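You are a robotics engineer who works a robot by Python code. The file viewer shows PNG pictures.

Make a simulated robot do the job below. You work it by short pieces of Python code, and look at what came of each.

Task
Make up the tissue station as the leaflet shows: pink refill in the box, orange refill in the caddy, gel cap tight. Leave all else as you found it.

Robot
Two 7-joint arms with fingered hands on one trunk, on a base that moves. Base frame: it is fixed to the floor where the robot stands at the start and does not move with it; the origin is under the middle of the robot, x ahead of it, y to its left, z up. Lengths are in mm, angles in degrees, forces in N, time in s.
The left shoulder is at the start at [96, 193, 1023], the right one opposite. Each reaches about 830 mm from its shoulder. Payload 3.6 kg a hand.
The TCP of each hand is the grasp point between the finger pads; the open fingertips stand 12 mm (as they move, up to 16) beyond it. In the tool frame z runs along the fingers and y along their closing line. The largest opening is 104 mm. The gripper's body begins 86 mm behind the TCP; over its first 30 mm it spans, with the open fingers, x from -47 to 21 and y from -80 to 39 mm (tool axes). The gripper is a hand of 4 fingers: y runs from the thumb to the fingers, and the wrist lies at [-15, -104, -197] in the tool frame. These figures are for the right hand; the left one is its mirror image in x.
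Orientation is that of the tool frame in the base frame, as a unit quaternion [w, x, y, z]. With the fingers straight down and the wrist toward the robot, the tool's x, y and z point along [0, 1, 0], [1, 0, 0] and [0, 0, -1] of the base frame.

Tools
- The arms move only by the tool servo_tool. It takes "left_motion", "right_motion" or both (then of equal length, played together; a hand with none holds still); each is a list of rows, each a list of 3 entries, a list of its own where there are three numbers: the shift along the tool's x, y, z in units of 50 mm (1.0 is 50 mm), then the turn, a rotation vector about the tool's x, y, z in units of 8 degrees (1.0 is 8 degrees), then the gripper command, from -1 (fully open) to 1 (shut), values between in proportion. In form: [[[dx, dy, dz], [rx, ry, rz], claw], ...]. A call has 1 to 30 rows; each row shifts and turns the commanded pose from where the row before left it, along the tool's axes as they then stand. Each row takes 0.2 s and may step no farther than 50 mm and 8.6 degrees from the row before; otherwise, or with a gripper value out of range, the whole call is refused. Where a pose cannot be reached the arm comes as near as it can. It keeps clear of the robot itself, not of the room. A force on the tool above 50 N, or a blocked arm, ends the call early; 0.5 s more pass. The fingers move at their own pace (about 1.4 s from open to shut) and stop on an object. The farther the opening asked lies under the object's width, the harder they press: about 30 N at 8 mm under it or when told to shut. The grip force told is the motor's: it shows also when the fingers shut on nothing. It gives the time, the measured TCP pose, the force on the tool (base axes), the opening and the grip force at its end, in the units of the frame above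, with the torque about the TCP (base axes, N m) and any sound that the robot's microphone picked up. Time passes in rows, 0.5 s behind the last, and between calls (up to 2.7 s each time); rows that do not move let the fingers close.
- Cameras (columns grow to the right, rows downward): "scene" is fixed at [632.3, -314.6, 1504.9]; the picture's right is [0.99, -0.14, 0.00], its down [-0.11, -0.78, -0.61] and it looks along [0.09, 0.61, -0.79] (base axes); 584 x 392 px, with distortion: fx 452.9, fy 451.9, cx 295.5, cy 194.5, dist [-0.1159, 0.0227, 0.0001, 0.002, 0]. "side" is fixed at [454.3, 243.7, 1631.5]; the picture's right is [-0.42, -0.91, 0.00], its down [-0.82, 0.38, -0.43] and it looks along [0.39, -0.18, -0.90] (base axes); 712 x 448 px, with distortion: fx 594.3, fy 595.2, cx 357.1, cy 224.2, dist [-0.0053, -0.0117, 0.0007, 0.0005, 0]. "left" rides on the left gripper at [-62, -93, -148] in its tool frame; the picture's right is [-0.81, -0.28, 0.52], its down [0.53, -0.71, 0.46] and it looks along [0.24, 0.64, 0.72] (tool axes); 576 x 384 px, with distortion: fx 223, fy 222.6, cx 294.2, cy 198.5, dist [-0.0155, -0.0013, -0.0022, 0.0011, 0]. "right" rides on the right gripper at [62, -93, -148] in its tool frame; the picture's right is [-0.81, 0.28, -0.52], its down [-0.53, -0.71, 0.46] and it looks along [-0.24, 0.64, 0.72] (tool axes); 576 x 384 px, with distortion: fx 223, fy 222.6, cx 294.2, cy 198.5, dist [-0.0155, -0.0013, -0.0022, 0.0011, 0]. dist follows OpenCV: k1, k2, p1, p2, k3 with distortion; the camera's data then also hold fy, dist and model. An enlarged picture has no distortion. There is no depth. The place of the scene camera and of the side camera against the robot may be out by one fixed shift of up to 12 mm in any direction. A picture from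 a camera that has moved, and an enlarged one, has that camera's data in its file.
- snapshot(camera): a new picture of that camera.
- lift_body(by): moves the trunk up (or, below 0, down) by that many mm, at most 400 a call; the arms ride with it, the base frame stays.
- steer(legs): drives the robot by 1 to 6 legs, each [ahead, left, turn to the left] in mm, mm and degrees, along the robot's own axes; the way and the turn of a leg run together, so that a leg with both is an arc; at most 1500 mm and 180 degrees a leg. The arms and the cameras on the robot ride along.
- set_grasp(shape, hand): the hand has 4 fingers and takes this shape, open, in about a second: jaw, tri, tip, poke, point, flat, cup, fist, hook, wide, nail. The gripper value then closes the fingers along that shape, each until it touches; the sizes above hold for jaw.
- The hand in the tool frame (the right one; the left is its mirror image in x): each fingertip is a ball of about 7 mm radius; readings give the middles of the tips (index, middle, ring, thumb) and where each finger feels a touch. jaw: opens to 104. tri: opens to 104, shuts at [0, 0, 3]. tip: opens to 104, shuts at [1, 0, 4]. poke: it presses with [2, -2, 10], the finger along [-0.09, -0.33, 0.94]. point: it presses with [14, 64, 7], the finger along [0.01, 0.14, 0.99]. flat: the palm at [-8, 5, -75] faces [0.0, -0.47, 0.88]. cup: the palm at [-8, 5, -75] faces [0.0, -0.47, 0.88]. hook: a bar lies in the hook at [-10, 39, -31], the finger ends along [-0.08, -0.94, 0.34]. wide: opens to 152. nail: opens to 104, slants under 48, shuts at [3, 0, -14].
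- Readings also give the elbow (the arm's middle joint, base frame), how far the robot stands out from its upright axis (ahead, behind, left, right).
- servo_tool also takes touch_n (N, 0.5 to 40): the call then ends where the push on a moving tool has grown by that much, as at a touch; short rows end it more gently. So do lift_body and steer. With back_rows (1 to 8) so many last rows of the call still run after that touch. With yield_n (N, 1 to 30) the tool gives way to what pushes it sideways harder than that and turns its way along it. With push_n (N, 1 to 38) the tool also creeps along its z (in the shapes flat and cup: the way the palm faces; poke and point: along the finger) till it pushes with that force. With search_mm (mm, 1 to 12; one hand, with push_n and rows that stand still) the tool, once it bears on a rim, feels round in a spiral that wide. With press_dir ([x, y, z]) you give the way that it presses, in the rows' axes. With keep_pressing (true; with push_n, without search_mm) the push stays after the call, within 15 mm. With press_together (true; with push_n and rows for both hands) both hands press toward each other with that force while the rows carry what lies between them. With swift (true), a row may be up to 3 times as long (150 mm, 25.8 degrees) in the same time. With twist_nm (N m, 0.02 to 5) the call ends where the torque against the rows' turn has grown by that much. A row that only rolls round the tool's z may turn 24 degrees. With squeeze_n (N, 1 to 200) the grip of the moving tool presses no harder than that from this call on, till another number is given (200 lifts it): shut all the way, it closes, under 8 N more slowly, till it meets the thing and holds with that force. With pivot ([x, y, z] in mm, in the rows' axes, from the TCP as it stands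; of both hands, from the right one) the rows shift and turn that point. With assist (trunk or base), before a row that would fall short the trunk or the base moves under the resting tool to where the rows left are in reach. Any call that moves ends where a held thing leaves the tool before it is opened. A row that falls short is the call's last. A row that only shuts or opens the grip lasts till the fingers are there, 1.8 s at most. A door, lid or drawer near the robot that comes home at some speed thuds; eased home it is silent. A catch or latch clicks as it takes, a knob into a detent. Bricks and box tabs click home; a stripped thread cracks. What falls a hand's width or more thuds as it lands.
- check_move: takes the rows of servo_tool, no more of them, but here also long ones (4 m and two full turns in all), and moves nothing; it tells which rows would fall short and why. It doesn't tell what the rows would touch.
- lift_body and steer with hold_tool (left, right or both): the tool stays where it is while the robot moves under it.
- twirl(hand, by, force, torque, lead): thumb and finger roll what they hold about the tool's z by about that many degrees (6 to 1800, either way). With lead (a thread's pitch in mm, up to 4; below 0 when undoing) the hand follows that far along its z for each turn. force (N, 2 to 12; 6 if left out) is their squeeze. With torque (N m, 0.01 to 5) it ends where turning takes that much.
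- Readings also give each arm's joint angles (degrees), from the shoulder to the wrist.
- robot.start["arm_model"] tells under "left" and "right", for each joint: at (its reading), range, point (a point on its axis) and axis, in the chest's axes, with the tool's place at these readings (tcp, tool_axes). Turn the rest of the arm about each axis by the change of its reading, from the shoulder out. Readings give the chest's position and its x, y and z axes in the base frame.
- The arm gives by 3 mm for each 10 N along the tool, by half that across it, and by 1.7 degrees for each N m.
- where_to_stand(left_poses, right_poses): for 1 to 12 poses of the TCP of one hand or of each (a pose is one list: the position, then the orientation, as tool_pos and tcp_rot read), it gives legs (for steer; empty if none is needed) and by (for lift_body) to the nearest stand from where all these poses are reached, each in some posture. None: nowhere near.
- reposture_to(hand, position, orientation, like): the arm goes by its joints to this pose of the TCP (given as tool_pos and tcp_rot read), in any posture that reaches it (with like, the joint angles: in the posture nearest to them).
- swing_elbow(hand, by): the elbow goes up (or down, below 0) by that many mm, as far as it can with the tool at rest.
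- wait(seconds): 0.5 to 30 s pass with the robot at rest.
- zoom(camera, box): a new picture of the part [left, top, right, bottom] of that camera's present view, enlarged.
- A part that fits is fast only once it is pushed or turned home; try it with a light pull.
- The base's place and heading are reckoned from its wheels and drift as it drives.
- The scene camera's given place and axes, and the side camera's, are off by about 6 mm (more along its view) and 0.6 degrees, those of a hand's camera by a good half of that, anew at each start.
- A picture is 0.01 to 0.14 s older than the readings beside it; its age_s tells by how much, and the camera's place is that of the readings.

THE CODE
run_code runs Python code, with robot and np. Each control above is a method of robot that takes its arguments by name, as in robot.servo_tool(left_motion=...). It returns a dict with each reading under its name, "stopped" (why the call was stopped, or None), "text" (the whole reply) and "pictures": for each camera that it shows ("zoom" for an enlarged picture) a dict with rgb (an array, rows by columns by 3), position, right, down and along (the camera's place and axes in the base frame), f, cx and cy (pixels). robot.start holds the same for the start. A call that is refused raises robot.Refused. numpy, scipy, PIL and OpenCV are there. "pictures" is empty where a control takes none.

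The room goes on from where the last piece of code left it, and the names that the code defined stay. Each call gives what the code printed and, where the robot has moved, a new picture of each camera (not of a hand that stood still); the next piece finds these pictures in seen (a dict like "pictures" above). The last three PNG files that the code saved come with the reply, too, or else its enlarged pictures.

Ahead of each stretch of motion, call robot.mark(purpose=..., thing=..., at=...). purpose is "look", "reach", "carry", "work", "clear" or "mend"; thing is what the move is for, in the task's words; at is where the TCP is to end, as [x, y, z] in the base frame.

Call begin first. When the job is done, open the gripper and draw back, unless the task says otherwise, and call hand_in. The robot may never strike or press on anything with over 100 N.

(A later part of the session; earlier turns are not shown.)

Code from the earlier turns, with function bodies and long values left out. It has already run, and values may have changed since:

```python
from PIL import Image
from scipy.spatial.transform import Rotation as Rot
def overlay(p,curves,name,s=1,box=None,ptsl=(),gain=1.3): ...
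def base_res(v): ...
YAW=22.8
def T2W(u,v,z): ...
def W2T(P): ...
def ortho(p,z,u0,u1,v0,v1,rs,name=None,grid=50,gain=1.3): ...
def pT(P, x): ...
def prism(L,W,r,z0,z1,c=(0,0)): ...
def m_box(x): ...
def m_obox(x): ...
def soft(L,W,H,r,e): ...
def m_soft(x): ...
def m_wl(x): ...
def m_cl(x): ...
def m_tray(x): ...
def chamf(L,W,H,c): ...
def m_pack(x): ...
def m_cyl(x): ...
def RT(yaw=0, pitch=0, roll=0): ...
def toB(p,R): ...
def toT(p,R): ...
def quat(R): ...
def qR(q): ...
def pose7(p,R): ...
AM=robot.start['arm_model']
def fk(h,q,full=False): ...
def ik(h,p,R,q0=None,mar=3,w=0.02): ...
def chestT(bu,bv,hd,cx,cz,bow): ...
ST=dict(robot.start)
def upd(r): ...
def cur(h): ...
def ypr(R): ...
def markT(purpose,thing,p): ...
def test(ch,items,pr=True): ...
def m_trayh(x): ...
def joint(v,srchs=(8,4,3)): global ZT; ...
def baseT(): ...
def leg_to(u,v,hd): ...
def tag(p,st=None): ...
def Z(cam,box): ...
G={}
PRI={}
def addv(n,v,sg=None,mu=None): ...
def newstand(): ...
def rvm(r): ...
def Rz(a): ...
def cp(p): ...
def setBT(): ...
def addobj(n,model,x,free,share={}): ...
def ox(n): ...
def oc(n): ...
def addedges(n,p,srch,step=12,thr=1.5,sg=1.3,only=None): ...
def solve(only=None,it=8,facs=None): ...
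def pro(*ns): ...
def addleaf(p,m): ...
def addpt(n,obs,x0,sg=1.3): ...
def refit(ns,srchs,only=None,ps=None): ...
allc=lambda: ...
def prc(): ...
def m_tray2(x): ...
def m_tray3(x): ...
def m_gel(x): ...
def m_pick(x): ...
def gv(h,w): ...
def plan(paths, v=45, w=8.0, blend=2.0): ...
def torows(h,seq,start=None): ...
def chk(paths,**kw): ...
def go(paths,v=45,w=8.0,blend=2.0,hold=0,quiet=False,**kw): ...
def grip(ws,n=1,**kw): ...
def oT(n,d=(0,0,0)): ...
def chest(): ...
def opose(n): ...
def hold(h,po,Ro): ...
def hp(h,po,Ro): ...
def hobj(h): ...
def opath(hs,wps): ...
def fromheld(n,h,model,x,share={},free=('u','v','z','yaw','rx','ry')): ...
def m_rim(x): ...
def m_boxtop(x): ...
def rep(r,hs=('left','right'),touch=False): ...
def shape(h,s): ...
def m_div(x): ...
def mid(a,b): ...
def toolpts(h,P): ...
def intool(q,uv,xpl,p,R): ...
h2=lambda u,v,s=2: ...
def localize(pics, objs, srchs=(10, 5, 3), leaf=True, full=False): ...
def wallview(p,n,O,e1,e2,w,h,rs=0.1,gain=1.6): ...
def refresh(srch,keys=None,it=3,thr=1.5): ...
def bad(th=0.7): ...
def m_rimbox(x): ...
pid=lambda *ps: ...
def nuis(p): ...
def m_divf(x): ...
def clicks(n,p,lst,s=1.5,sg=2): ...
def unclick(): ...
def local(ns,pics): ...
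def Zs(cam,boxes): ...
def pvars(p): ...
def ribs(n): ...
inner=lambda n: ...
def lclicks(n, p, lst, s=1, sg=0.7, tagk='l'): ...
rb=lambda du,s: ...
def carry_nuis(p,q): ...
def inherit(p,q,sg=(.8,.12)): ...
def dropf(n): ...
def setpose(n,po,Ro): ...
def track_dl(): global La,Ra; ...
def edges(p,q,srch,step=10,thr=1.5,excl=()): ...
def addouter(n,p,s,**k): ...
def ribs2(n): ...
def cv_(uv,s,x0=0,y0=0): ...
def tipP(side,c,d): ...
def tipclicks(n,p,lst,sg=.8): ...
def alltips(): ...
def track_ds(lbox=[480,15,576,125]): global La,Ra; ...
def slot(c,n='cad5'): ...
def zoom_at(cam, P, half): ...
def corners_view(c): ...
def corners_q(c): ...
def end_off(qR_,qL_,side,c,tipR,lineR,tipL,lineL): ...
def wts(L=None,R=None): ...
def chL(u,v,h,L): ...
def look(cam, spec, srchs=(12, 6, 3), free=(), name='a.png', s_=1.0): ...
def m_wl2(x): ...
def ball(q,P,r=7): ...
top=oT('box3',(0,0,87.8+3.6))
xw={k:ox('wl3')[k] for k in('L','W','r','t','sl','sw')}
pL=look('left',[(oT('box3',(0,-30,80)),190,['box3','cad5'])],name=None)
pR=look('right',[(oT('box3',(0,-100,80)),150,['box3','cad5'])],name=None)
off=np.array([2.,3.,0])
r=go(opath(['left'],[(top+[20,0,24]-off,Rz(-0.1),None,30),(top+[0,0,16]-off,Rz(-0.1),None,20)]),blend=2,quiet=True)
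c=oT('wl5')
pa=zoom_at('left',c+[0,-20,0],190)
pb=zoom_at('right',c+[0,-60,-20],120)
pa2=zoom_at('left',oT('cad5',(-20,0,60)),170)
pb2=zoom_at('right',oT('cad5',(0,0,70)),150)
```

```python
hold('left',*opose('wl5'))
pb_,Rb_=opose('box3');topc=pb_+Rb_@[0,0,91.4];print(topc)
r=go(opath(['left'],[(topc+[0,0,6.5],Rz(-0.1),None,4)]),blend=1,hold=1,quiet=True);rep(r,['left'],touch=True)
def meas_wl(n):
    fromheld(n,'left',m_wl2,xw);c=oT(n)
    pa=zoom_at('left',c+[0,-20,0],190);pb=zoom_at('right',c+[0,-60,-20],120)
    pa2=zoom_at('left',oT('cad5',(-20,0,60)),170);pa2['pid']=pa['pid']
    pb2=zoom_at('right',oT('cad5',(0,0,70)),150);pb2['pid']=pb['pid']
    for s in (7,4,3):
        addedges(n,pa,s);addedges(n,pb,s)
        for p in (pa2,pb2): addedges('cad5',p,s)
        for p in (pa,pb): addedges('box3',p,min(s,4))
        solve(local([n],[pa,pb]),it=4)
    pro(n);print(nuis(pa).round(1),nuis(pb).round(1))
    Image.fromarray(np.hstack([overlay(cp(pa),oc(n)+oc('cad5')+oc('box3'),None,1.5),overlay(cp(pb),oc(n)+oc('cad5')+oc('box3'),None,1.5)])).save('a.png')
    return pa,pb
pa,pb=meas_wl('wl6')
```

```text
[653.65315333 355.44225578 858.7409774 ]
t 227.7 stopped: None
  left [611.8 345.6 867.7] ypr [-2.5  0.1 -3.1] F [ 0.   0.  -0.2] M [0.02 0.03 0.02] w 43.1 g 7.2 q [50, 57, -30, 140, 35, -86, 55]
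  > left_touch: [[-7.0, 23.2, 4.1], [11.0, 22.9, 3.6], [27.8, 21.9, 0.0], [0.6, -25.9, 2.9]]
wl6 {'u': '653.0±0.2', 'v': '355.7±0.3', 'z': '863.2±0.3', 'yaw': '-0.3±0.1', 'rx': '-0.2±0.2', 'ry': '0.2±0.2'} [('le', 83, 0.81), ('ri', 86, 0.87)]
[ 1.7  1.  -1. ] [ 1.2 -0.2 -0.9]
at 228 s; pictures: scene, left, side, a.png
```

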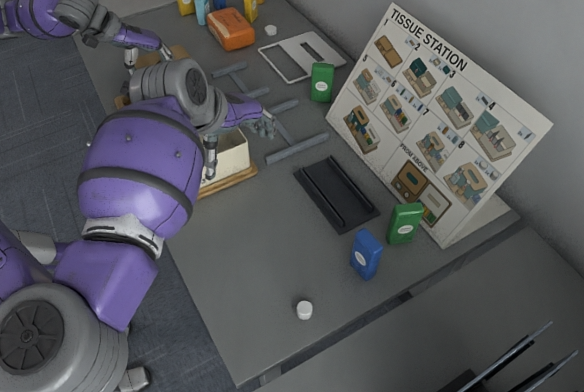

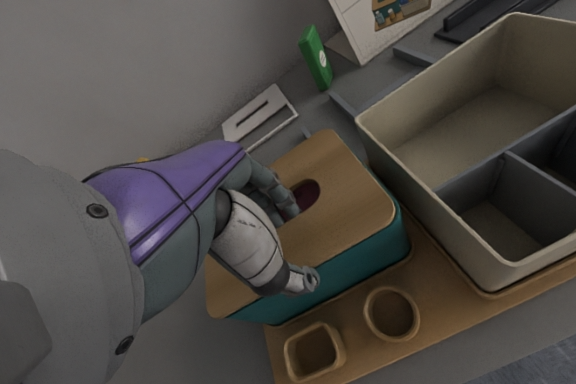

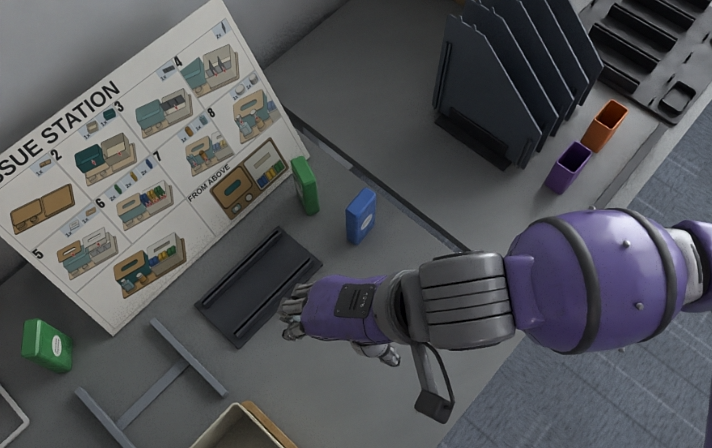

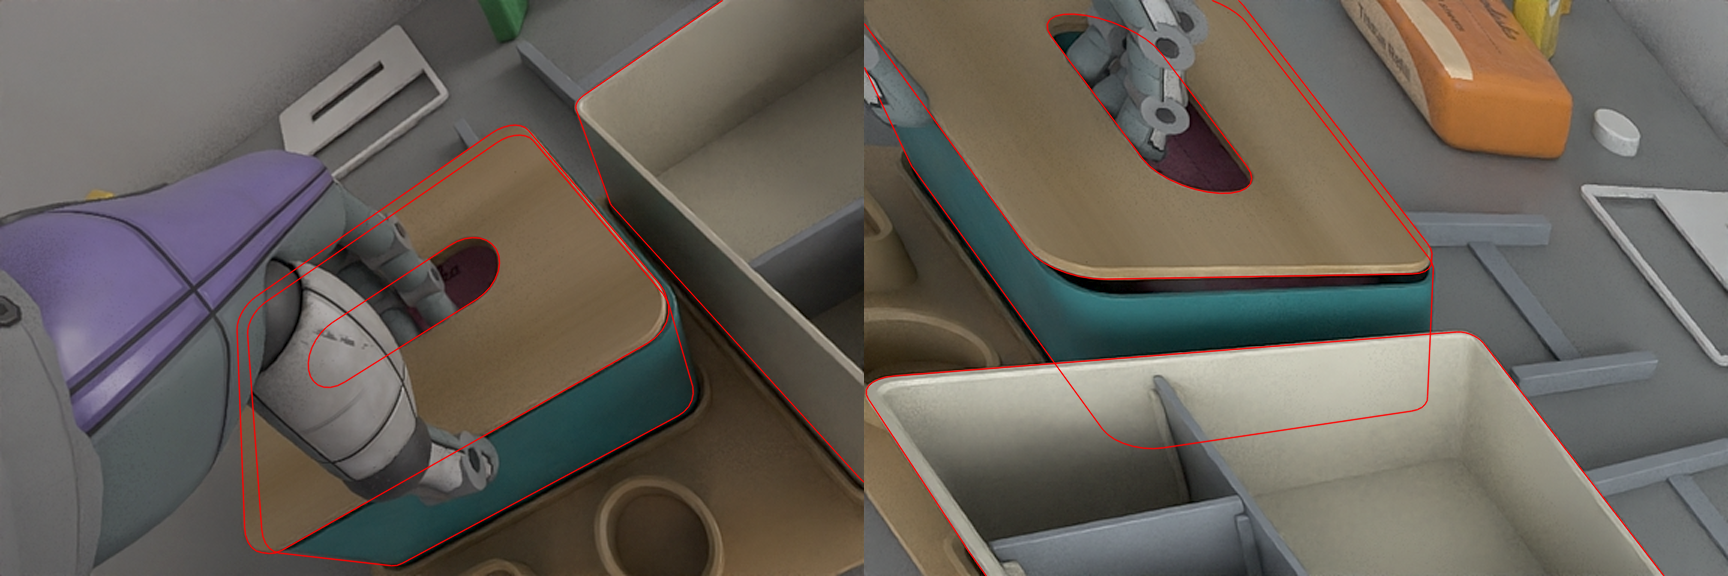

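```python
hold('left',*opose('wl6'))
r=go(opath(['left'],[(topc+[0,0,-1.5],Rz(-0.1),None,1.5)]),blend=0.5,hold=1,quiet=True,touch_n=2.5);rep(r,['left'],touch=True)
pa,pb=meas_wl('wl7')
```

```text
t 229.1 stopped: stopped in row 4 (left hand): the force on the tool changed by as much as was asked; the commanded pose now li
  left [612.8 346.1 865.2] ypr [-2.3  0.1 -3.1] F [-1.5 -0.6  1.6] M [ 0.    0.06 -0.02] w 43.1 g 7.3 q [50, 57, -31, 139, 35, -85, 56]
t 229.1 stopped: stopped in row 4 (left hand): the force on the tool changed by as much as was asked; the commanded pose now li
  left [612.8 346.1 865.2] ypr [-2.3  0.1 -3.1] F [-1.5 -0.6  1.6] M [ 0.    0.06 -0.02] w 43.1 g 7.3 q [50, 57, -31, 139, 35, -85, 56]
  > left_touch: [[-7.5, 22.5, 3.7], [11.2, 23.2, 4.3], [27.9, 21.4, 1.1], [-0.5, -24.5, 2.9]]
wl7 {'u': '654.0±0.2', 'v': '356.0±0.2', 'z': '860.1±0.3', 'yaw': '-0.4±0.1', 'rx': '0.9±0.2', 'ry': '0.2±0.2'} [('le', 88, 0.76), ('ri', 87, 0.92)]
[ 1.   1.  -2.2] [ 1.7  1.3 -0.2]
at 229 s; pictures: scene, left, side, a.png
```

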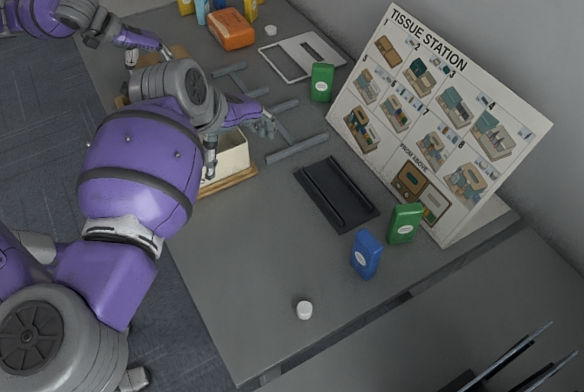

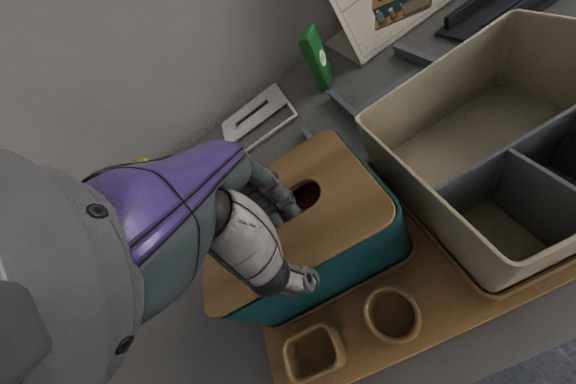

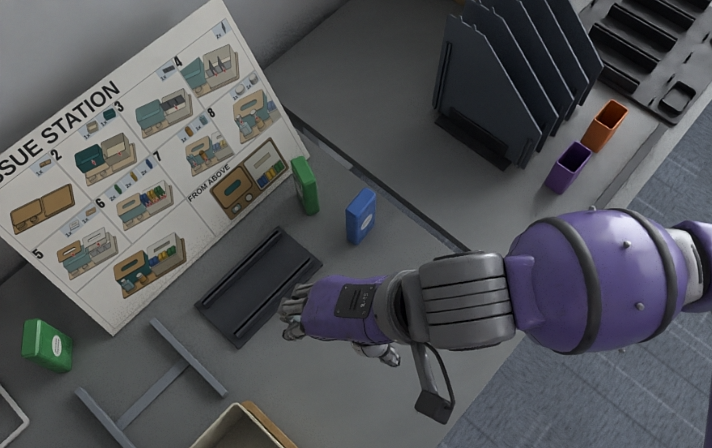

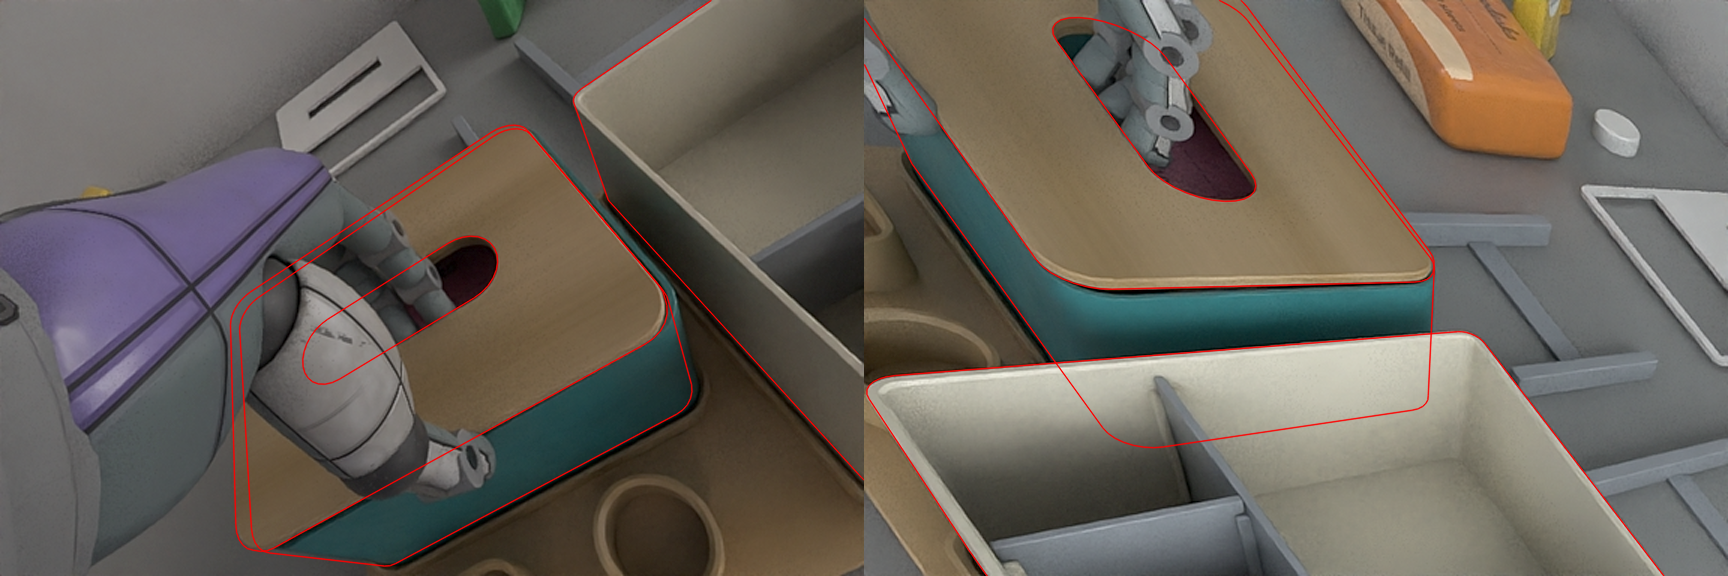

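```python
o=[]
for cam,d,hf in [('left',(-60,-85,88),35),('left',(60,-85,88),35),('left',(-60,85,88),35),('right',(-60,-85,88),30),('right',(60,-85,88),30),('right',(-62,60,88),30)]:
    p=zoom_at(cam,oT('box3',d),hf);o.append(overlay(cp(p),[],None,1,gain=1.6))
Image.fromarray(np.vstack([np.hstack(o[:3]),np.hstack(o[3:])])).save('a.png')
```

```text
at 229 s; pictures: a.png
```

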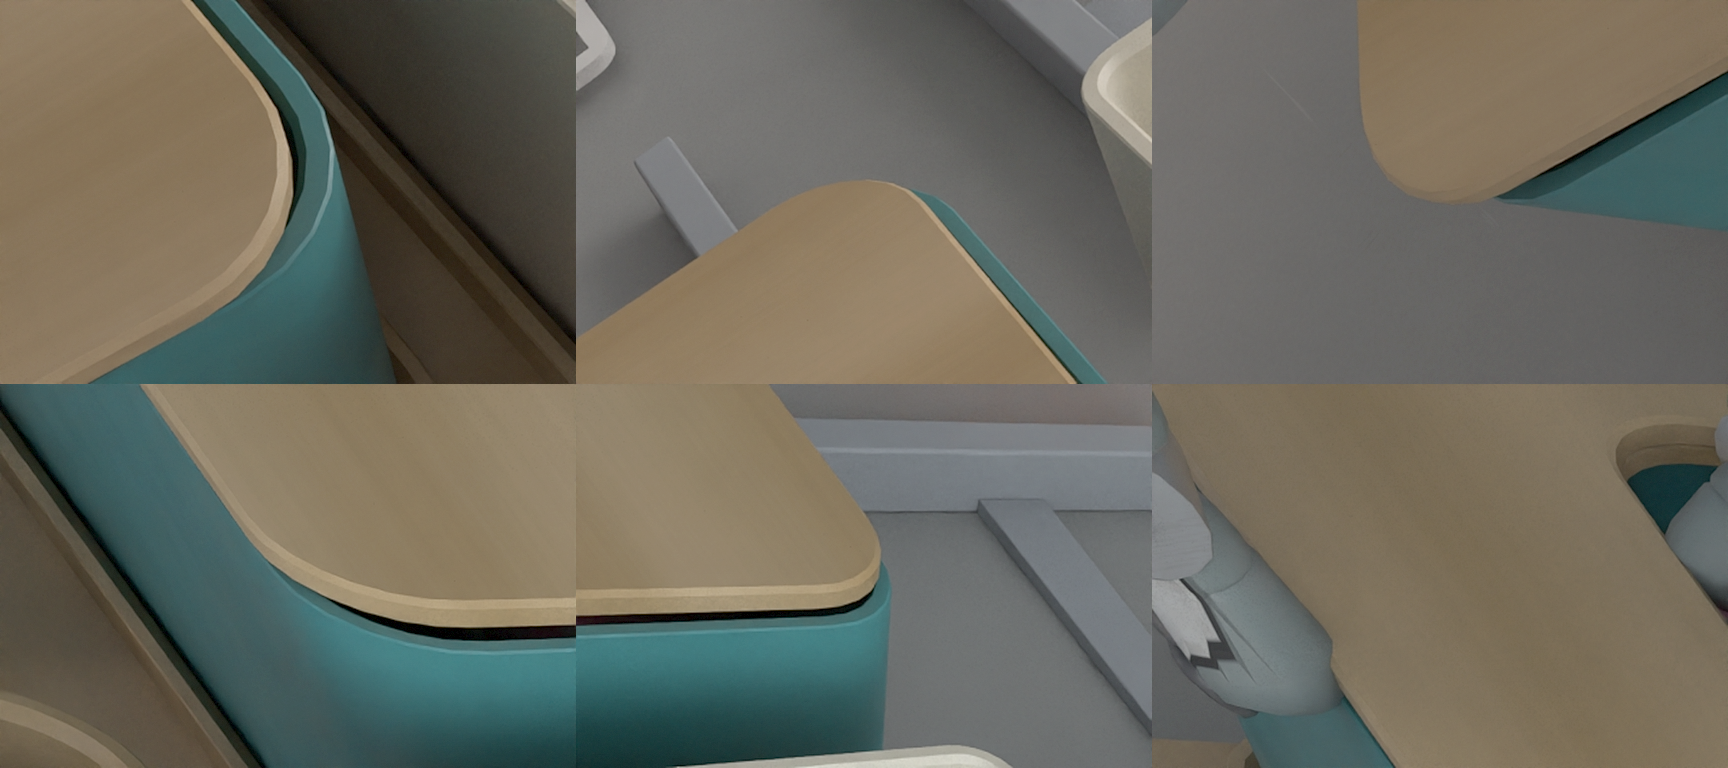

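```python
ps=[zoom_at('left',oT('box3',d),35) for d in [(-60,-85,88),(60,-85,88),(-60,85,88)]]
for p in ps: p['pid']=pa['pid']
def bpT(p,uv,z):
    q=cp(p);d=q['along']+q['right']*(uv[0]-q['cx'])/q['f']+q['down']*(uv[1]-q['cy'])/q['f'];o=np.array(q['position'],float)
    return Rz(-YAW)@(o+d*(z-o[2])/d[2])
print('box -v',bpT(ps[0],(262,28),855),bpT(ps[1],(1055-576,325),855))
print('lid -v',bpT(ps[0],(225,42),858),bpT(ps[1],(1020-576,312),858))
print('box front',bpT(ps[0],(250,285),855),bpT(ps[2],(1680-1152,120),855))
print('lid front',bpT(ps[0],(150,345),856),bpT(ps[2],(1680-1152,95),858.5))
print('lid +v',bpT(ps[2],(1358-1152,30),861.5))
print('lid back',bpT(ps[1],(650-576,287),859))
Image.fromarray(np.hstack([overlay(cp(p),oc('wl7')+oc('box3'),None,1,gain=1.6) for p in ps])).save('a.png')
```

```text
box -v [609.84636921 262.83181915 855.        ] [674.41784755 263.09309536 855.        ]
lid -v [608.80485776 266.80066569 858.        ] [676.35940379 265.7448232  858.        ]
box front [588.62978198 277.96331143 855.        ] [587.7030767  410.66452904 855.        ]
lid front [587.92174995 287.92067443 856.        ] [588.3966377  407.71260518 858.5       ]
lid +v [612.04586029 445.62719561 861.5       ]
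lid back [718.53611556 300.23372851 859.        ]
at 229 s; pictures: a.png
```

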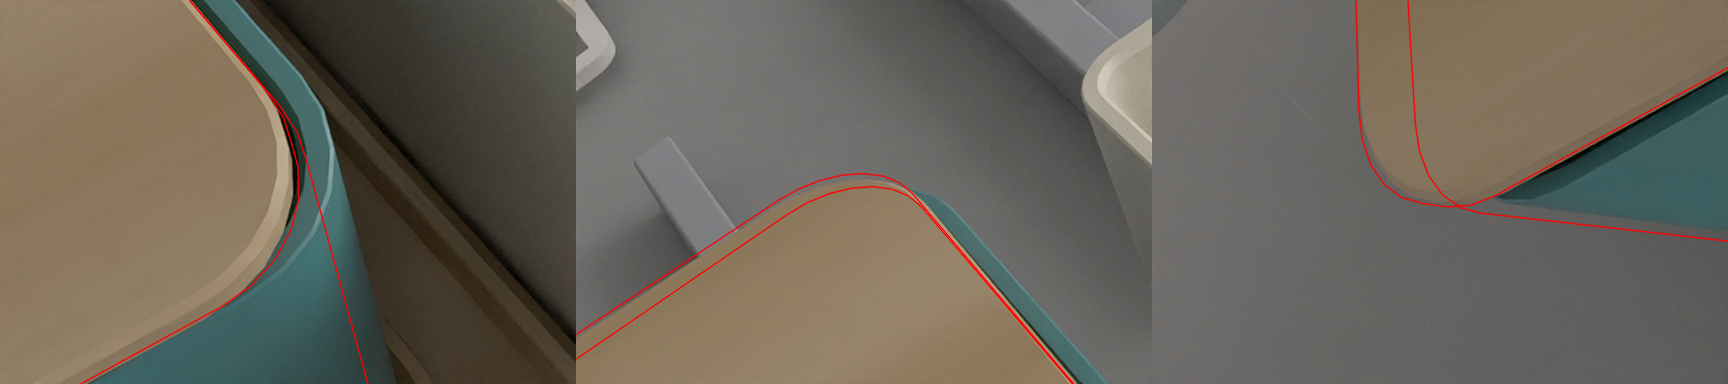

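```python
po,Ro=opose('wl7');hold('left',po,Ro)
Rn=Rz(0.7)@Ro
r=go(opath(['left'],[(po+[0,-1.5,1.0],Rn,None,1.5),(po+[0,-3.4,0.6],Rn,None,1.5)]),blend=0.5,quiet=True);rep(r,['left'])
r=go(opath(['left'],[(po+[0,-3.4,-3.5],Rn,None,1.3)]),blend=0.3,hold=1,quiet=True,touch_n=2.5);rep(r,['left'],touch=True)
def corners():
    o=[]
    for cam,d,hf in [('left',(-60,-88,88),35),('left',(60,-88,88),35),('left',(-60,82,88),35),('right',(-60,-85,88),30),('right',(60,-85,88),30),('right',(-62,60,88),30)]:
        p=zoom_at(cam,oT('box3',d),hf);o.append(overlay(cp(p),[],None,1,gain=1.6))
    Image.fromarray(np.vstack([np.hstack(o[:3]),np.hstack(o[3:])])).save('a.png')
corners()
```

```text
t 230.0 stopped: None
  left [612.8 341.9 864.9] ypr [-1.5  0.2 -2.9] F [-0.1  0.2 -1.5] M [-0.01  0.05  0.01] w 43.1 g 7.0 q [51, 56, -32, 140, 34, -87, 56]
t 231.0 stopped: None
  left [612.7 341.9 863.4] ypr [-1.5  0.2 -2.9] F [-0.2 -0.   1.2] M [-0.02  0.13  0.02] w 43.2 g 6.4 q [51, 56, -32, 140, 33, -86, 56]
  > left_touch: [[-6.2, 22.5, 4.1], [10.8, 22.6, 3.8], [26.8, 21.8, 0.2], [0.6, -26.4, 4.0]]
at 231 s; pictures: scene, left, side, a.png
```

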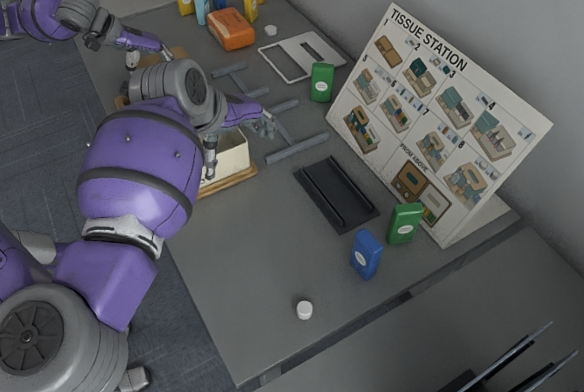

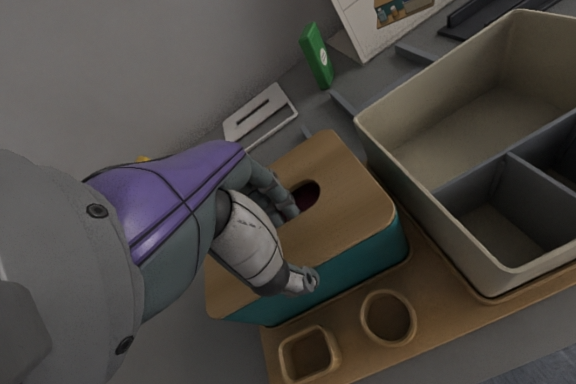

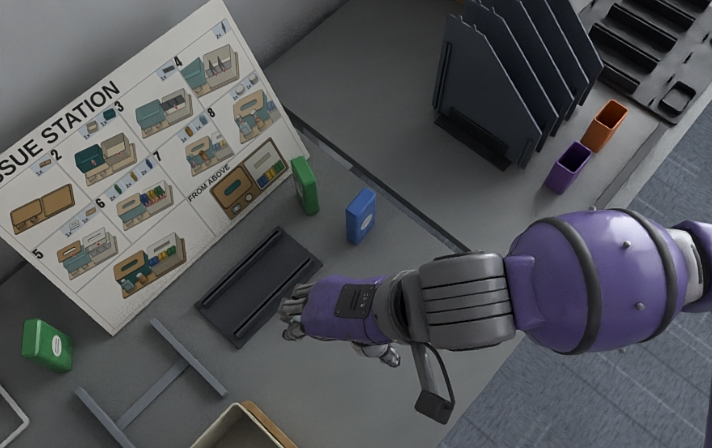

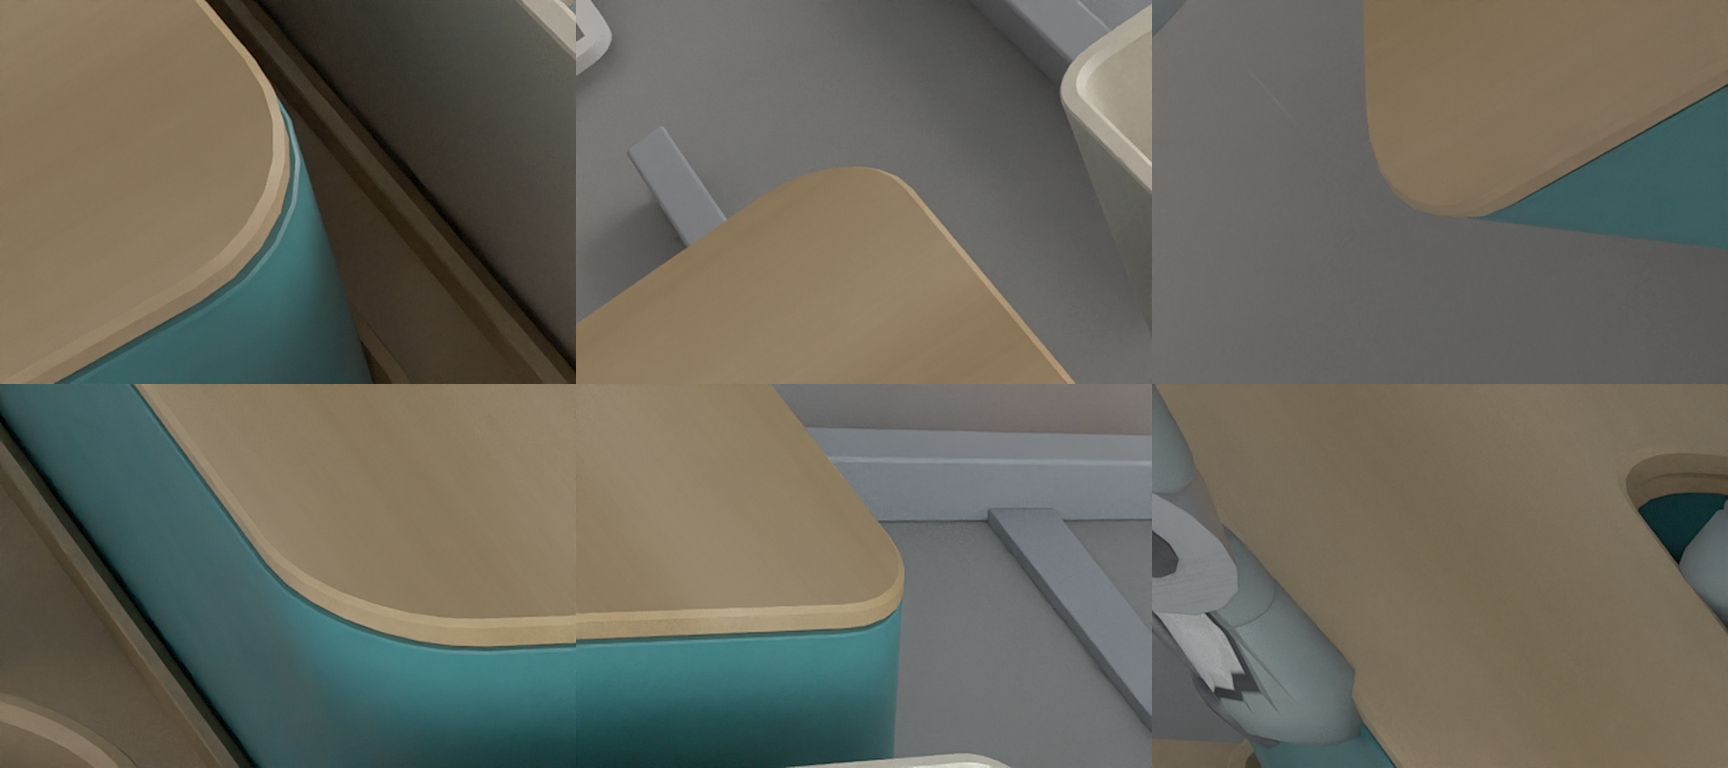

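```python
G['box3.v']=352.4;PRI['box3.v']=(352.4,1.0)
p0,R0_=cur('left')
markT('clear','wooden lid',p0+[0,0,24])
r=grip({'left':54},1)
print(ST['left_touch'])
r=go({'left':[(p0+[0,0,22],R0_,None,11)]},blend=0.5,quiet=True);rep(r,['left'],touch=True)
pc=np.array([653.,342.,878.])
markT('work','wooden lid',pc-[0,0,4])
r=go({'left':[(pc+[-10,0,6],RT(0,0,-2),66,18),(pc+[0,0,2],RT(0,0,-2),70,12)]},blend=1,quiet=True);rep(r,['left'],touch=True)
r=go({'left':[(pc+[0,0,-10],RT(0,0,-2),70,2.5)]},blend=0.3,quiet=True,touch_n=9);rep(r,['left'],touch=True)
corners()
```

```text
t 232.4 stopped: None
  left [614.1 341.7 862.1] ypr [-1.5 -0.  -3.4] F [-0.3 -0.4  1.1] M [ 0.04  0.01 -0.02] w 53.7 g 0.0 q [50, 56, -32, 139, 34, -86, 56]
[[-6.2, 22.5, 4.1], [10.8, 22.6, 3.8], [26.8, 21.8, 0.2], [0.6, -26.4, 4.0]]
t 233.4 stopped: None
  left [612.3 342.5 886.4] ypr [-1.3  0.3 -2.9] F [-0.2 -0.7 -0.2] M [-0.   -0.03 -0.02] w 53.7 g 0.0 q [54, 56, -30, 141, 37, -90, 56]
t 234.5 stopped: None
  left [652.8 340.5 880.2] ypr [-0.2  0.1 -2. ] F [ 0.5 -0.5 -0.7] M [-0.01 -0.02  0.  ] w 71.0 g 0.0 q [59, 50, -33, 132, 35, -91, 52]
t 236.3 stopped: stopped in row 6 (left hand): the force on the tool changed by as much as was asked; the commanded pose now li
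  left [652.5 342.2 874.9] ypr [-0.2  0.3 -1.9] F [ 0.  -0.2  2.4] M [ 0.05 -0.13  0.  ] w 71.6 g 0.0 q [58, 50, -33, 132, 34, -90, 52]
t 236.3 stopped: stopped in row 6 (left hand): the force on the tool changed by as much as was asked; the commanded pose now li
  left [652.5 342.2 874.9] ypr [-0.2  0.3 -1.9] F [ 0.  -0.2  2.4] M [ 0.05 -0.13  0.  ] w 71.6 g 0.0 q [58, 50, -33, 132, 34, -90, 52]
  > left_touch: [-, [14.5, 41.5, 11.8], -, -]
at 236 s; pictures: scene, left, side, a.png
```

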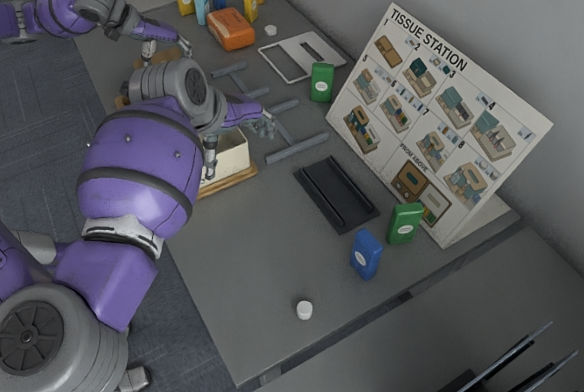

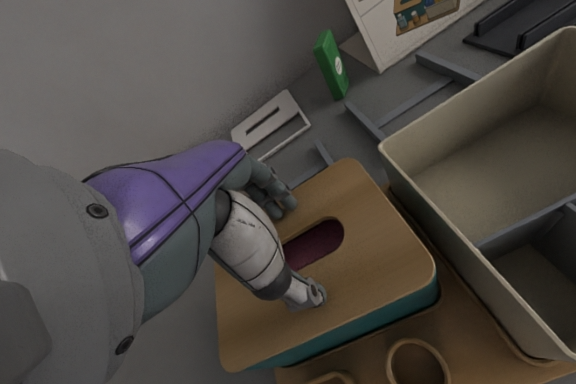

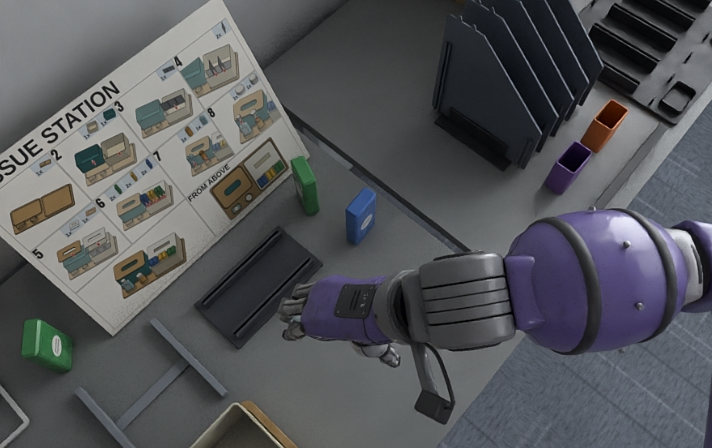

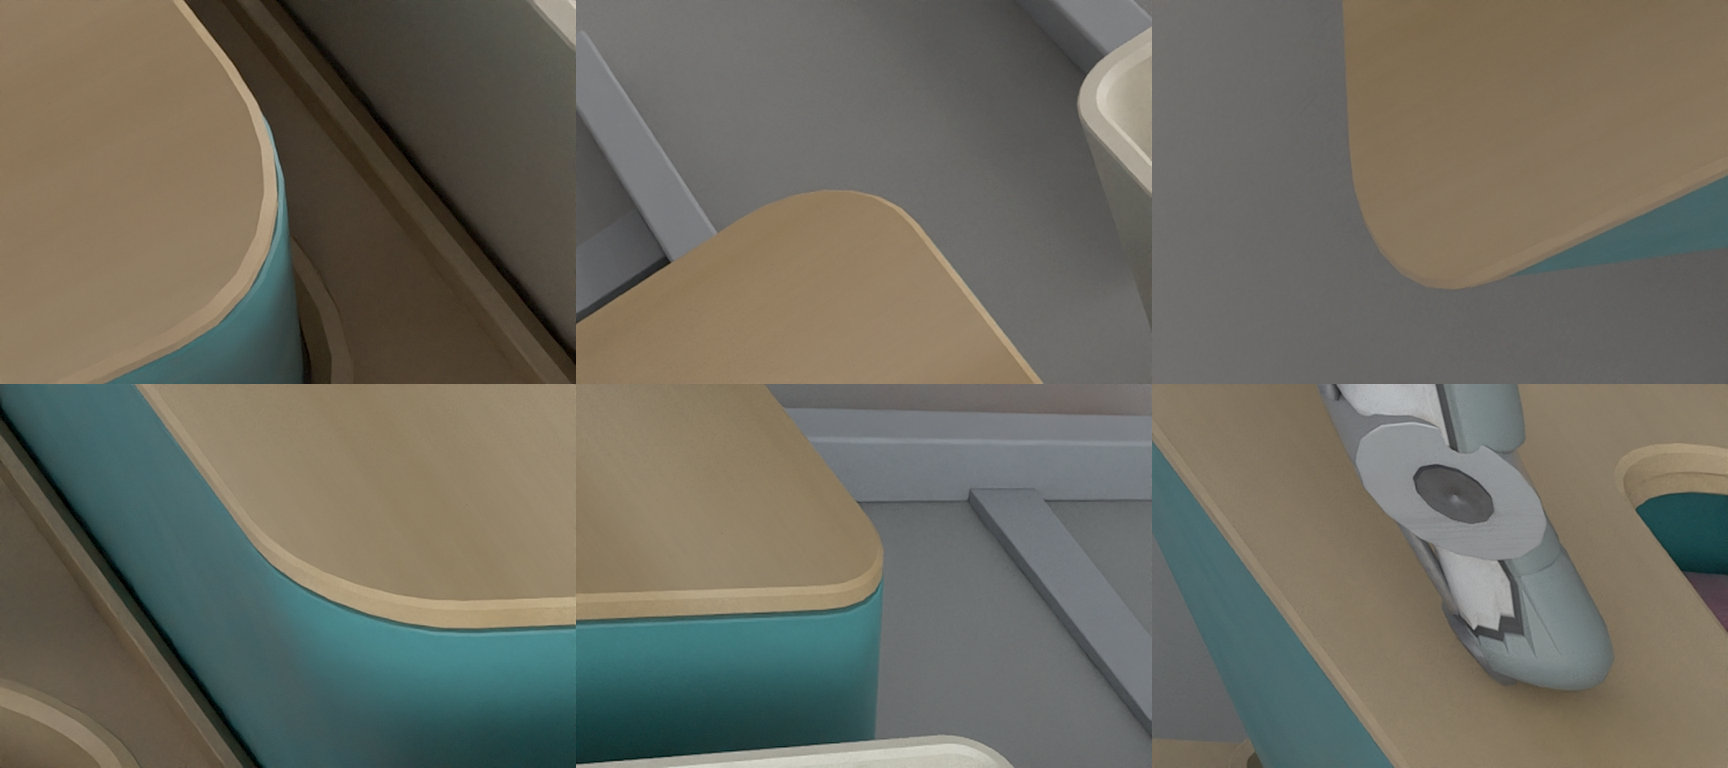

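```python
am=robot.start['arm_model']['left'];print([j['range'] for j in am['joints']] if 'joints' in am else am)
print(ST['trunk travel'] if 'trunk travel' in ST else [k for k in ST])
print({n:{k:round(float(v),1) for k,v in ox(n).items()} for n in ['g1','g2','b1','b2','y1','y2','gel','pick','pcap','gcap']})
print(baseT())
```

```text
{'at': [98.49, 41.36, -36.02, 129.79, 53.91, -115.17, 57.34], 'range': [[-66.0, 170.0], [-23.0, 147.0], [-147.0, 147.0], [2.0, 144.0], [-164.0, 164.0], [-115.0, 115.0], [-172.0, 172.0]], 'point': [[20.0, 124.6, 0.0], [20.0, 192.6, 0.0], [89.5, 254.5, 10.4], [259.4, 385.9, 59.6], [255.9, 322.2, 132.2], [202.7, 173.0, 247.3], [255.5, 173.0, 232.0]], 'axis': [[0.0, -1.0, 0.0], [-0.1476, 0.0, 0.9891], [-0.7424, -0.6607, -0.1108], [0.6154, -0.6071, -0.5027], [0.2716, 0.762, -0.5879], [-0.2355, -0.5396, -0.8083], [-0.9601, -0.0001, 0.2798]], 'slides': [False, False, False, False, False, False, False], 'tcp': [404.4, 158.0, 151.8], 'tool_axes': [[-0.0001, 1.0, 0.0], [0.8012, 0.0001, 0.5984], [0.5984, 0.0, -0.8012]]}
['stopped', 'text', 't', 'left_tool_pos', 'left_tcp_rot', 'left_ft_force', 'left_moment', 'left_width', 'left_grasp_force', 'left_shape', 'left_fingertips', 'left_joint angles', 'left_elbow', 'right_tool_pos', 'right_tcp_rot', 'right_ft_force', 'right_moment', 'right_width', 'right_grasp_force', 'right_shape', 'right_fingertips', 'right_joint angles', 'right_elbow', 'trunk travel left (down, up)', 'robot x, y, heading', 'stands out', 'chest position', 'chest axes', 'pictures', 'arm_model', "left joints allow a turn about the tool's z of", "right joints allow a turn about the tool's z of", 'left_mean force', 'left_touch', 'right_mean force', 'right_touch', 'stopped in row 9 (left hand)', 'stopped in row 4 (right hand)', 'stopped in row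 10 (left hand)', 'stopped in row 20 (right hand)', 'stopped in row 19 (right hand)', 'stopped in row 16 (left hand)', 'stopped in row 2 (left hand)', 'stopped in row 4 (left hand)', 'stopped in row 6 (left hand)']
{'g1': {'z': 757.6, 'L': 51.6, 'W': 23.0, 'H': 105.4, 'c': 3.7, 'u': 975.9, 'v': 189.5, 'yaw': -38.8}, 'g2': {'z': 757.6, 'L': 51.6, 'W': 23.0, 'H': 105.4, 'c': 3.7, 'u': 885.7, 'v': -235.4, 'yaw': -22.0}, 'b1': {'z': 757.6, 'L': 51.2, 'W': 23.0, 'H': 105.4, 'c': 3.4, 'u': 784.6, 'v': -253.1, 'yaw': 94.7}, 'b2': {'z': 757.6, 'L': 51.6, 'W': 23.0, 'H': 105.4, 'c': 3.7, 'u': 938.3, 'v': 726.6, 'yaw': 95.4}, 'y1': {'z': 757.6, 'L': 51.6, 'W': 23.0, 'H': 105.4, 'c': 3.7, 'u': 996.1, 'v': 616.0, 'yaw': 40.3}, 'y2': {'z': 757.6, 'L': 51.6, 'W': 23.0, 'H': 105.4, 'c': 3.7, 'u': 841.6, 'v': 755.5, 'yaw': 2.1}, 'gel': {'u': 866.1, 'v': 679.9, 'z': 757.6, 'yaw': 46.4, 'L': 45.0, 'W': 29.0, 'H': 83.2, 'c': 4.5, 'R': 9.3, 'Hn': 12.9}, 'pick': {'u': 1065.9, 'v': 701.1, 'z': 757.6, 'yaw': 0.0, 'R': 17.6, 'H': 63.4, 'Rn': 14.6, 'Hn': 6.6}, 'pcap': {'u': 1011.7, 'v': 521.8, 'z': 757.6, 'yaw': 0.0, 'R': 17.8, 'H': 13.9, 'e': 1.0}, 'gcap': {'u': 647.8, 'v': -272.6, 'z': 757.6, 'yaw': 0.0, 'R': 13.4, 'H': 21.6, 'e': 1.0}}
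(np.float64(186.37973713630697), np.float64(157.28767332466293), np.float64(-0.49711728315597725))
at 236 s; pictures: none, as the robot has not moved
```

```python
def bfk(h,Q):
    m=AM[h];N=len(Q);R=np.tile(np.eye(3),(N,1,1));t=np.zeros((N,3));P=[];A=[]
    for j,(a,pt,q0) in enumerate(zip(m['axis'],m['point'],m['at'])):
        a=np.array(a)/np.linalg.norm(a);pt=np.array(pt);P.append(R@pt+t);A.append(R@a)
        th=np.radians(Q[:,j]-q0)[:,None,None];K=np.array([[0,-a[2],a[1]],[a[2],0,-a[0]],[-a[1],a[0],0]]);Ri=np.eye(3)+np.sin(th)*K+(1-np.cos(th))*(K@K)
        t=t+np.einsum('nij,nj->ni',R,pt-Ri@pt);R=R@Ri
    return R@np.array(m['tcp'])+t,R@np.array(m['tool_axes']).T,np.stack(P,1),np.stack(A,1)
def bik(h,p,R,q0,it=45):
    rg=np.array(AM[h]['range']);lo,hi=rg[:,0]+1,rg[:,1]-1;mid=(lo+hi)/2;hw=(hi-lo)/2
    Q=np.tile(np.array(q0,float),(len(p),1))
    for k in range(it):
        a,b,P,A=bfk(h,Q);ep=p-a;er=Rot.from_matrix(R@b.transpose(0,2,1)).as_rotvec()*300
        e=np.hstack([ep,er]);n=np.linalg.norm(e,axis=1,keepdims=True);e=e*np.minimum(1,120/np.maximum(n,1e-6))
        J=np.concatenate([np.cross(A,a[:,None]-P),A*300],2).transpose(0,2,1)
        Ji=J.transpose(0,2,1)@np.linalg.inv(J@J.transpose(0,2,1)+150*np.eye(6))
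        g=-np.clip(((Q-mid)/hw)**7,-1,1)*0.3*(k<it-6)
        dq=(Ji@e[...,None])[...,0]+((np.eye(7)-Ji@J)@g[...,None])[...,0]
        Q=np.clip(Q+np.degrees(dq),lo,hi)
    a,b,P,A=bfk(h,Q);err=np.linalg.norm(np.hstack([p-a,Rot.from_matrix(R@b.transpose(0,2,1)).as_rotvec()*300]),axis=1)
    return Q,err,P
QS={'left':[66,36.5,-40.6,94.5,31.9,-69.3,36.1],'right':np.array(ST['right_joint angles'])}
print(QS['right'],AM['right']['range'])
import itertools,time
STD=np.array(list(itertools.product([200,250,300],np.arange(50,701,50),[-45,-30,-15,0,15],[0,70,140,220])),float)
CH=[chL(*s) for s in STD];CP=np.array([c[0] for c in CH]);CR=np.array([c[1] for c in CH])
def marg(h,p,R,CP=CP,CR=CR,full=False):
    pl=np.einsum('nji,nj->ni',CR,np.array(p,float)-CP);Rl=CR.transpose(0,2,1)@R
    Q,err,P=bik(h,pl,Rl,QS[h]);rg=np.array(AM[h]['range'])
    m=np.minimum(Q-rg[:,0],rg[:,1]-Q);m[:,3]=np.minimum((Q[:,3]-15),rg[3,1]-Q[:,3]+5);m=m.min(1)
    wr=P[:,6];d=np.hypot(wr[:,0],wr[:,1]*.75)   # wrist from the trunk's axis
    m=np.minimum(m,(d-200)/4);m=np.where(err>3,-np.minimum(err,99),m)
    return (m,Q,P) if full else m
t0=time.time();m=marg('left',(903,558,798),RT(-2));print(time.time()-t0,(m>8).sum(),len(m))
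```

```text
[111.1  75.4 -73.1 129.8  75.4 -65.4  31.5] [[-66.0, 170.0], [-23.0, 147.0], [-147.0, 147.0], [2.0, 144.0], [-164.0, 164.0], [-115.0, 115.0], [-172.0, 172.0]]
1.0094335079193115 720 840
at 236 s; pictures: none, as the robot has not moved
```

```python
def both(h,poses): return np.min([marg(h,p,R) for p,R in poses],0)
TK={}
for h in('left','right'):
    s=h[0]
    TK['org+'+s]=both(h,[((903,558,798),RT(-2)),((860,520,930),RT(-2))])
    TK['org-'+s]=both(h,[((658,146,808),RT(0)),((658,146,920),RT(0))])
    TK['cl+'+s]=both(h,[((1021,366,772),RT(0)),((1000,366,860),RT(0))])
    TK['cl-'+s]=both(h,[((623,151,858),RT(0)),((623,151,890),RT(0))])
    for n in['g1','g2','b1','b2','y1','y2','gel']:
        x=ox(n);ys=[y for y in(x['yaw'],x['yaw']-180,x['yaw']+180) if abs(y)<110]
        if n=='gel': ys=[x['yaw']]
        TK[n+'+'+s]=np.max([both(h,[(oT(n,(0,0,x['H']-8)),RT(y)),(oT(n,(0,0,200)),RT(y))]) for y in ys],0)
    for n,v in[('B',221),('Y',151),('G',82)]: TK['pk'+n+s]=both(h,[((567,v,868),RT(0)),((567,v,975),RT(0))])
    TK['gel-'+s]=both(h,[((551,399,845),RT(-90)),((551,399,900),RT(-90))])
    TK['pick+'+s]=np.max([both(h,[((1066,701,810),RT(y)),((1040,680,900),RT(y))]) for y in(0,30,60)],0)
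    TK['pick-'+s]=np.max([both(h,[((551,316,820),RT(y)),((551,316,900),RT(y))]) for y in((-90,-60) if s=='l' else (90,60))],0)
    TK['pcap+'+s]=np.max([marg(h,(1012,522,772),RT(y)) for y in(-30,0,30)],0)
    TK['gcap+'+s]=np.max([marg(h,(648,-273,778),RT(y)) for y in(-60,-30,0,30)],0)
def best(keys,n=6):
    m=np.min([TK[k] for k in keys],0)
    for i in np.argsort(-m)[:n]: print(STD[i].astype(int).tolist(),round(m[i],1),'also',[k for k in TK if TK[k][i]>7 and k not in keys])
best(['org+l','org-l','cl+l','cl-l','g1+l','b2+l','y1+l','y2+l','pkBl','pkYl','pkGl','gel+l'])
print();best(['org+l','org-l','cl+l','cl-l','b2+l','y1+l','y2+l','pkBl','pkYl'])
print();best(['b1+r','g2+r','pkBr','pkGr','gel-l','gcap+r'])
print();best(['pick+l','pick-l','pcap+l'])
```

```text
[200, 450, -45, 70] 8.1 also ['pick+l', 'pcap+l', 'org-r', 'cl-r', 'pkBr', 'pkYr', 'pkGr', 'pick-r']
[200, 400, -45, 70] 3.1 also ['pcap+l', 'org-r', 'cl-r', 'pkYr', 'pkGr', 'pick-r']
[200, 400, -45, 140] 2.0 also ['pcap+l', 'org-r', 'cl-r', 'pkBr', 'pkYr', 'pkGr', 'pick-r']
[200, 400, -30, 70] 1.9 also ['pcap+l', 'org-r', 'cl-r', 'pkYr', 'pkGr', 'pick-r', 'gcap+r']
[200, 450, -45, 140] 1.3 also ['pcap+l', 'org-r', 'cl-r', 'pkBr', 'pkYr', 'pkGr', 'pick-r']
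[200, 350, -30, 70] -1.5 also ['pcap+l', 'org-r', 'cl-r', 'pkYr', 'pkGr', 'pick-r', 'gcap+r']

[200, 600, -45, 0] 8.6 also ['pick+l', 'pick-l', 'pcap+l', 'org-r', 'cl-r', 'pkBr', 'pkYr', 'pkGr', 'pick-r']
[200, 450, -45, 70] 8.1 also ['g1+l', 'gel+l', 'pkGl', 'pick+l', 'pcap+l', 'org-r', 'cl-r', 'pkBr', 'pkYr', 'pkGr', 'pick-r']
[200, 550, -45, 0] 4.4 also ['pkGl', 'pick+l', 'pick-l', 'pcap+l', 'org-r', 'cl-r', 'pkBr', 'pkYr', 'pkGr', 'pick-r']
[250, 650, -45, 70] 4.2 also ['gel-l', 'pick+l', 'pick-l', 'pcap+l', 'org-r', 'cl-r', 'pkBr', 'pkYr', 'pkGr', 'gel-r', 'pick-r']
[250, 600, -45, 0] 4.0 also ['pick+l', 'pick-l', 'pcap+l', 'org-r', 'cl-r', 'pkBr', 'pkYr', 'pkGr', 'pick-r']
[250, 650, -45, 0] 3.4 also ['pick+l', 'pick-l', 'pcap+l', 'org-r', 'cl-r', 'pkBr', 'pkYr', 'pkGr', 'pick-r']

[200, 50, 0, 220] 12.2 also ['org-l', 'cl-l', 'pkGl', 'pick-l', 'org-r', 'cl-r', 'pkYr', 'pick-r']
[200, 100, 0, 220] 9.8 also ['org-l', 'cl-l', 'pkGl', 'pick-l', 'org-r', 'cl-r', 'pkYr', 'pick-r']
[250, 50, 0, 220] 7.7 also ['org-l', 'cl-l', 'pick-l', 'org-r', 'cl-r', 'pkYr', 'pick-r']
[200, 100, -15, 140] 7.2 also ['org+l', 'org-l', 'g1+l', 'gel+l', 'pick-l', 'gcap+l', 'org-r', 'cl-r', 'pick-r']
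[200, 150, -15, 140] 7.1 also ['org+l', 'org-l', 'cl-l', 'g1+l', 'gel+l', 'pkGl', 'pick-l', 'org-r', 'cl-r', 'pick-r']
[200, 50, 0, 140] 7.0 also ['org-l', 'cl-l', 'pick-l', 'org-r', 'cl-r', 'pkYr', 'pick-r']

[300, 700, -45, 220] 38.4 also ['org+l', 'b2+l', 'y1+l', 'y2+l', 'gel-l', 'org-r', 'cl-r', 'pkBr', 'pkYr', 'pkGr', 'gel-r', 'pick-r']
[250, 700, -45, 140] 38.4 also ['org+l', 'b2+l', 'y1+l', 'y2+l', 'pkBl', 'gel-l', 'org-r', 'cl-r', 'pkBr', 'pkYr', 'pkGr', 'gel-r', 'pick-r']
[300, 700, -45, 140] 35.2 also ['org+l', 'b2+l', 'y1+l', 'gel-l', 'org-r', 'cl-r', 'pkBr', 'pkYr', 'pkGr', 'gel-r', 'pick-r']
[250, 700, -45, 70] 33.3 also ['org+l', 'b2+l', 'y1+l', 'y2+l', 'pkBl', 'gel-l', 'org-r', 'cl-r', 'pkBr', 'pkYr', 'pkGr', 'gel-r', 'pick-r']
[300, 650, -30, 140] 32.1 also ['org+l', 'b2+l', 'y1+l', 'y2+l', 'gel+l', 'gel-l', 'org+r', 'org-r', 'cl-r', 'pkBr', 'pkYr', 'pkGr', 'pick-r']
[300, 600, -30, 220] 31.9 also ['org+l', 'b2+l', 'y1+l', 'y2+l', 'gel+l', 'gel-l', 'org-r', 'cl-r', 'pkBr', 'pkYr', 'pkGr', 'pick-r']
at 236 s; pictures: none, as the robot has not moved
```

```python
STD=np.array(list(itertools.product([150,200,250,300],np.arange(-50,751,50),[-70,-55,-40,-25,-10,5,20,35],[0,70,140,220])),float)
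CH=[chL(*s) for s in STD];CP=np.array([c[0] for c in CH]);CR=np.array([c[1] for c in CH])
def both(h,poses): return np.min([marg(h,p,R,CP,CR) for p,R in poses],0)
t0=time.time();TK={}
def tk_(h):
    s=h[0]
    if s=='l':
        TK['org+'+s]=both(h,[((903,558,798),RT(-2))])
        TK['org-'+s]=both(h,[((658,146,808),RT(0)),((658,146,920),RT(0))])
        TK['pick+'+s]=np.max([both(h,[((1066,701,810),RT(y))]) for y in(0,45)],0)
        TK['pcap+'+s]=marg(h,(1012,522,772),RT(0),CP,CR)
        TK['gel-'+s]=both(h,[((551,399,845),RT(-90)),((551,399,900),RT(-90))])
        TK['pick-'+s]=np.max([both(h,[((551,316,850),RT(y))]) for y in(-90,-60)],0)
    else:
        TK['gcap+'+s]=np.max([marg(h,(648,-273,778),RT(y),CP,CR) for y in(-45,0)],0)
        TK['gcap-'+s]=np.max([marg(h,(551,399,865),RT(y),CP,CR) for y in(0,45,90)],0)
    TK['cl+'+s]=both(h,[((1021,366,772),RT(0))])
    TK['cl-'+s]=both(h,[((623,151,870),RT(0))])
    for n in (['g1','b2','y1','y2','gel'] if s=='l' else ['g1','g2','b1']):
        x=ox(n);ys=[y for y in(x['yaw'],x['yaw']-180,x['yaw']+180) if abs(y)<110]
        TK[n+'+'+s]=np.max([both(h,[(oT(n,(0,0,x['H']+10)),RT(y))]) for y in ys],0)
    for n,v in[('B',208),('Y',151),('G',94)]: TK['pk'+n+s]=both(h,[((567,v,868),RT(0)),((567,v,975),RT(0))])
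tk_('left');print(time.time()-t0)
```

```text
48.67735743522644
at 236 s; pictures: none, as the robot has not moved
```

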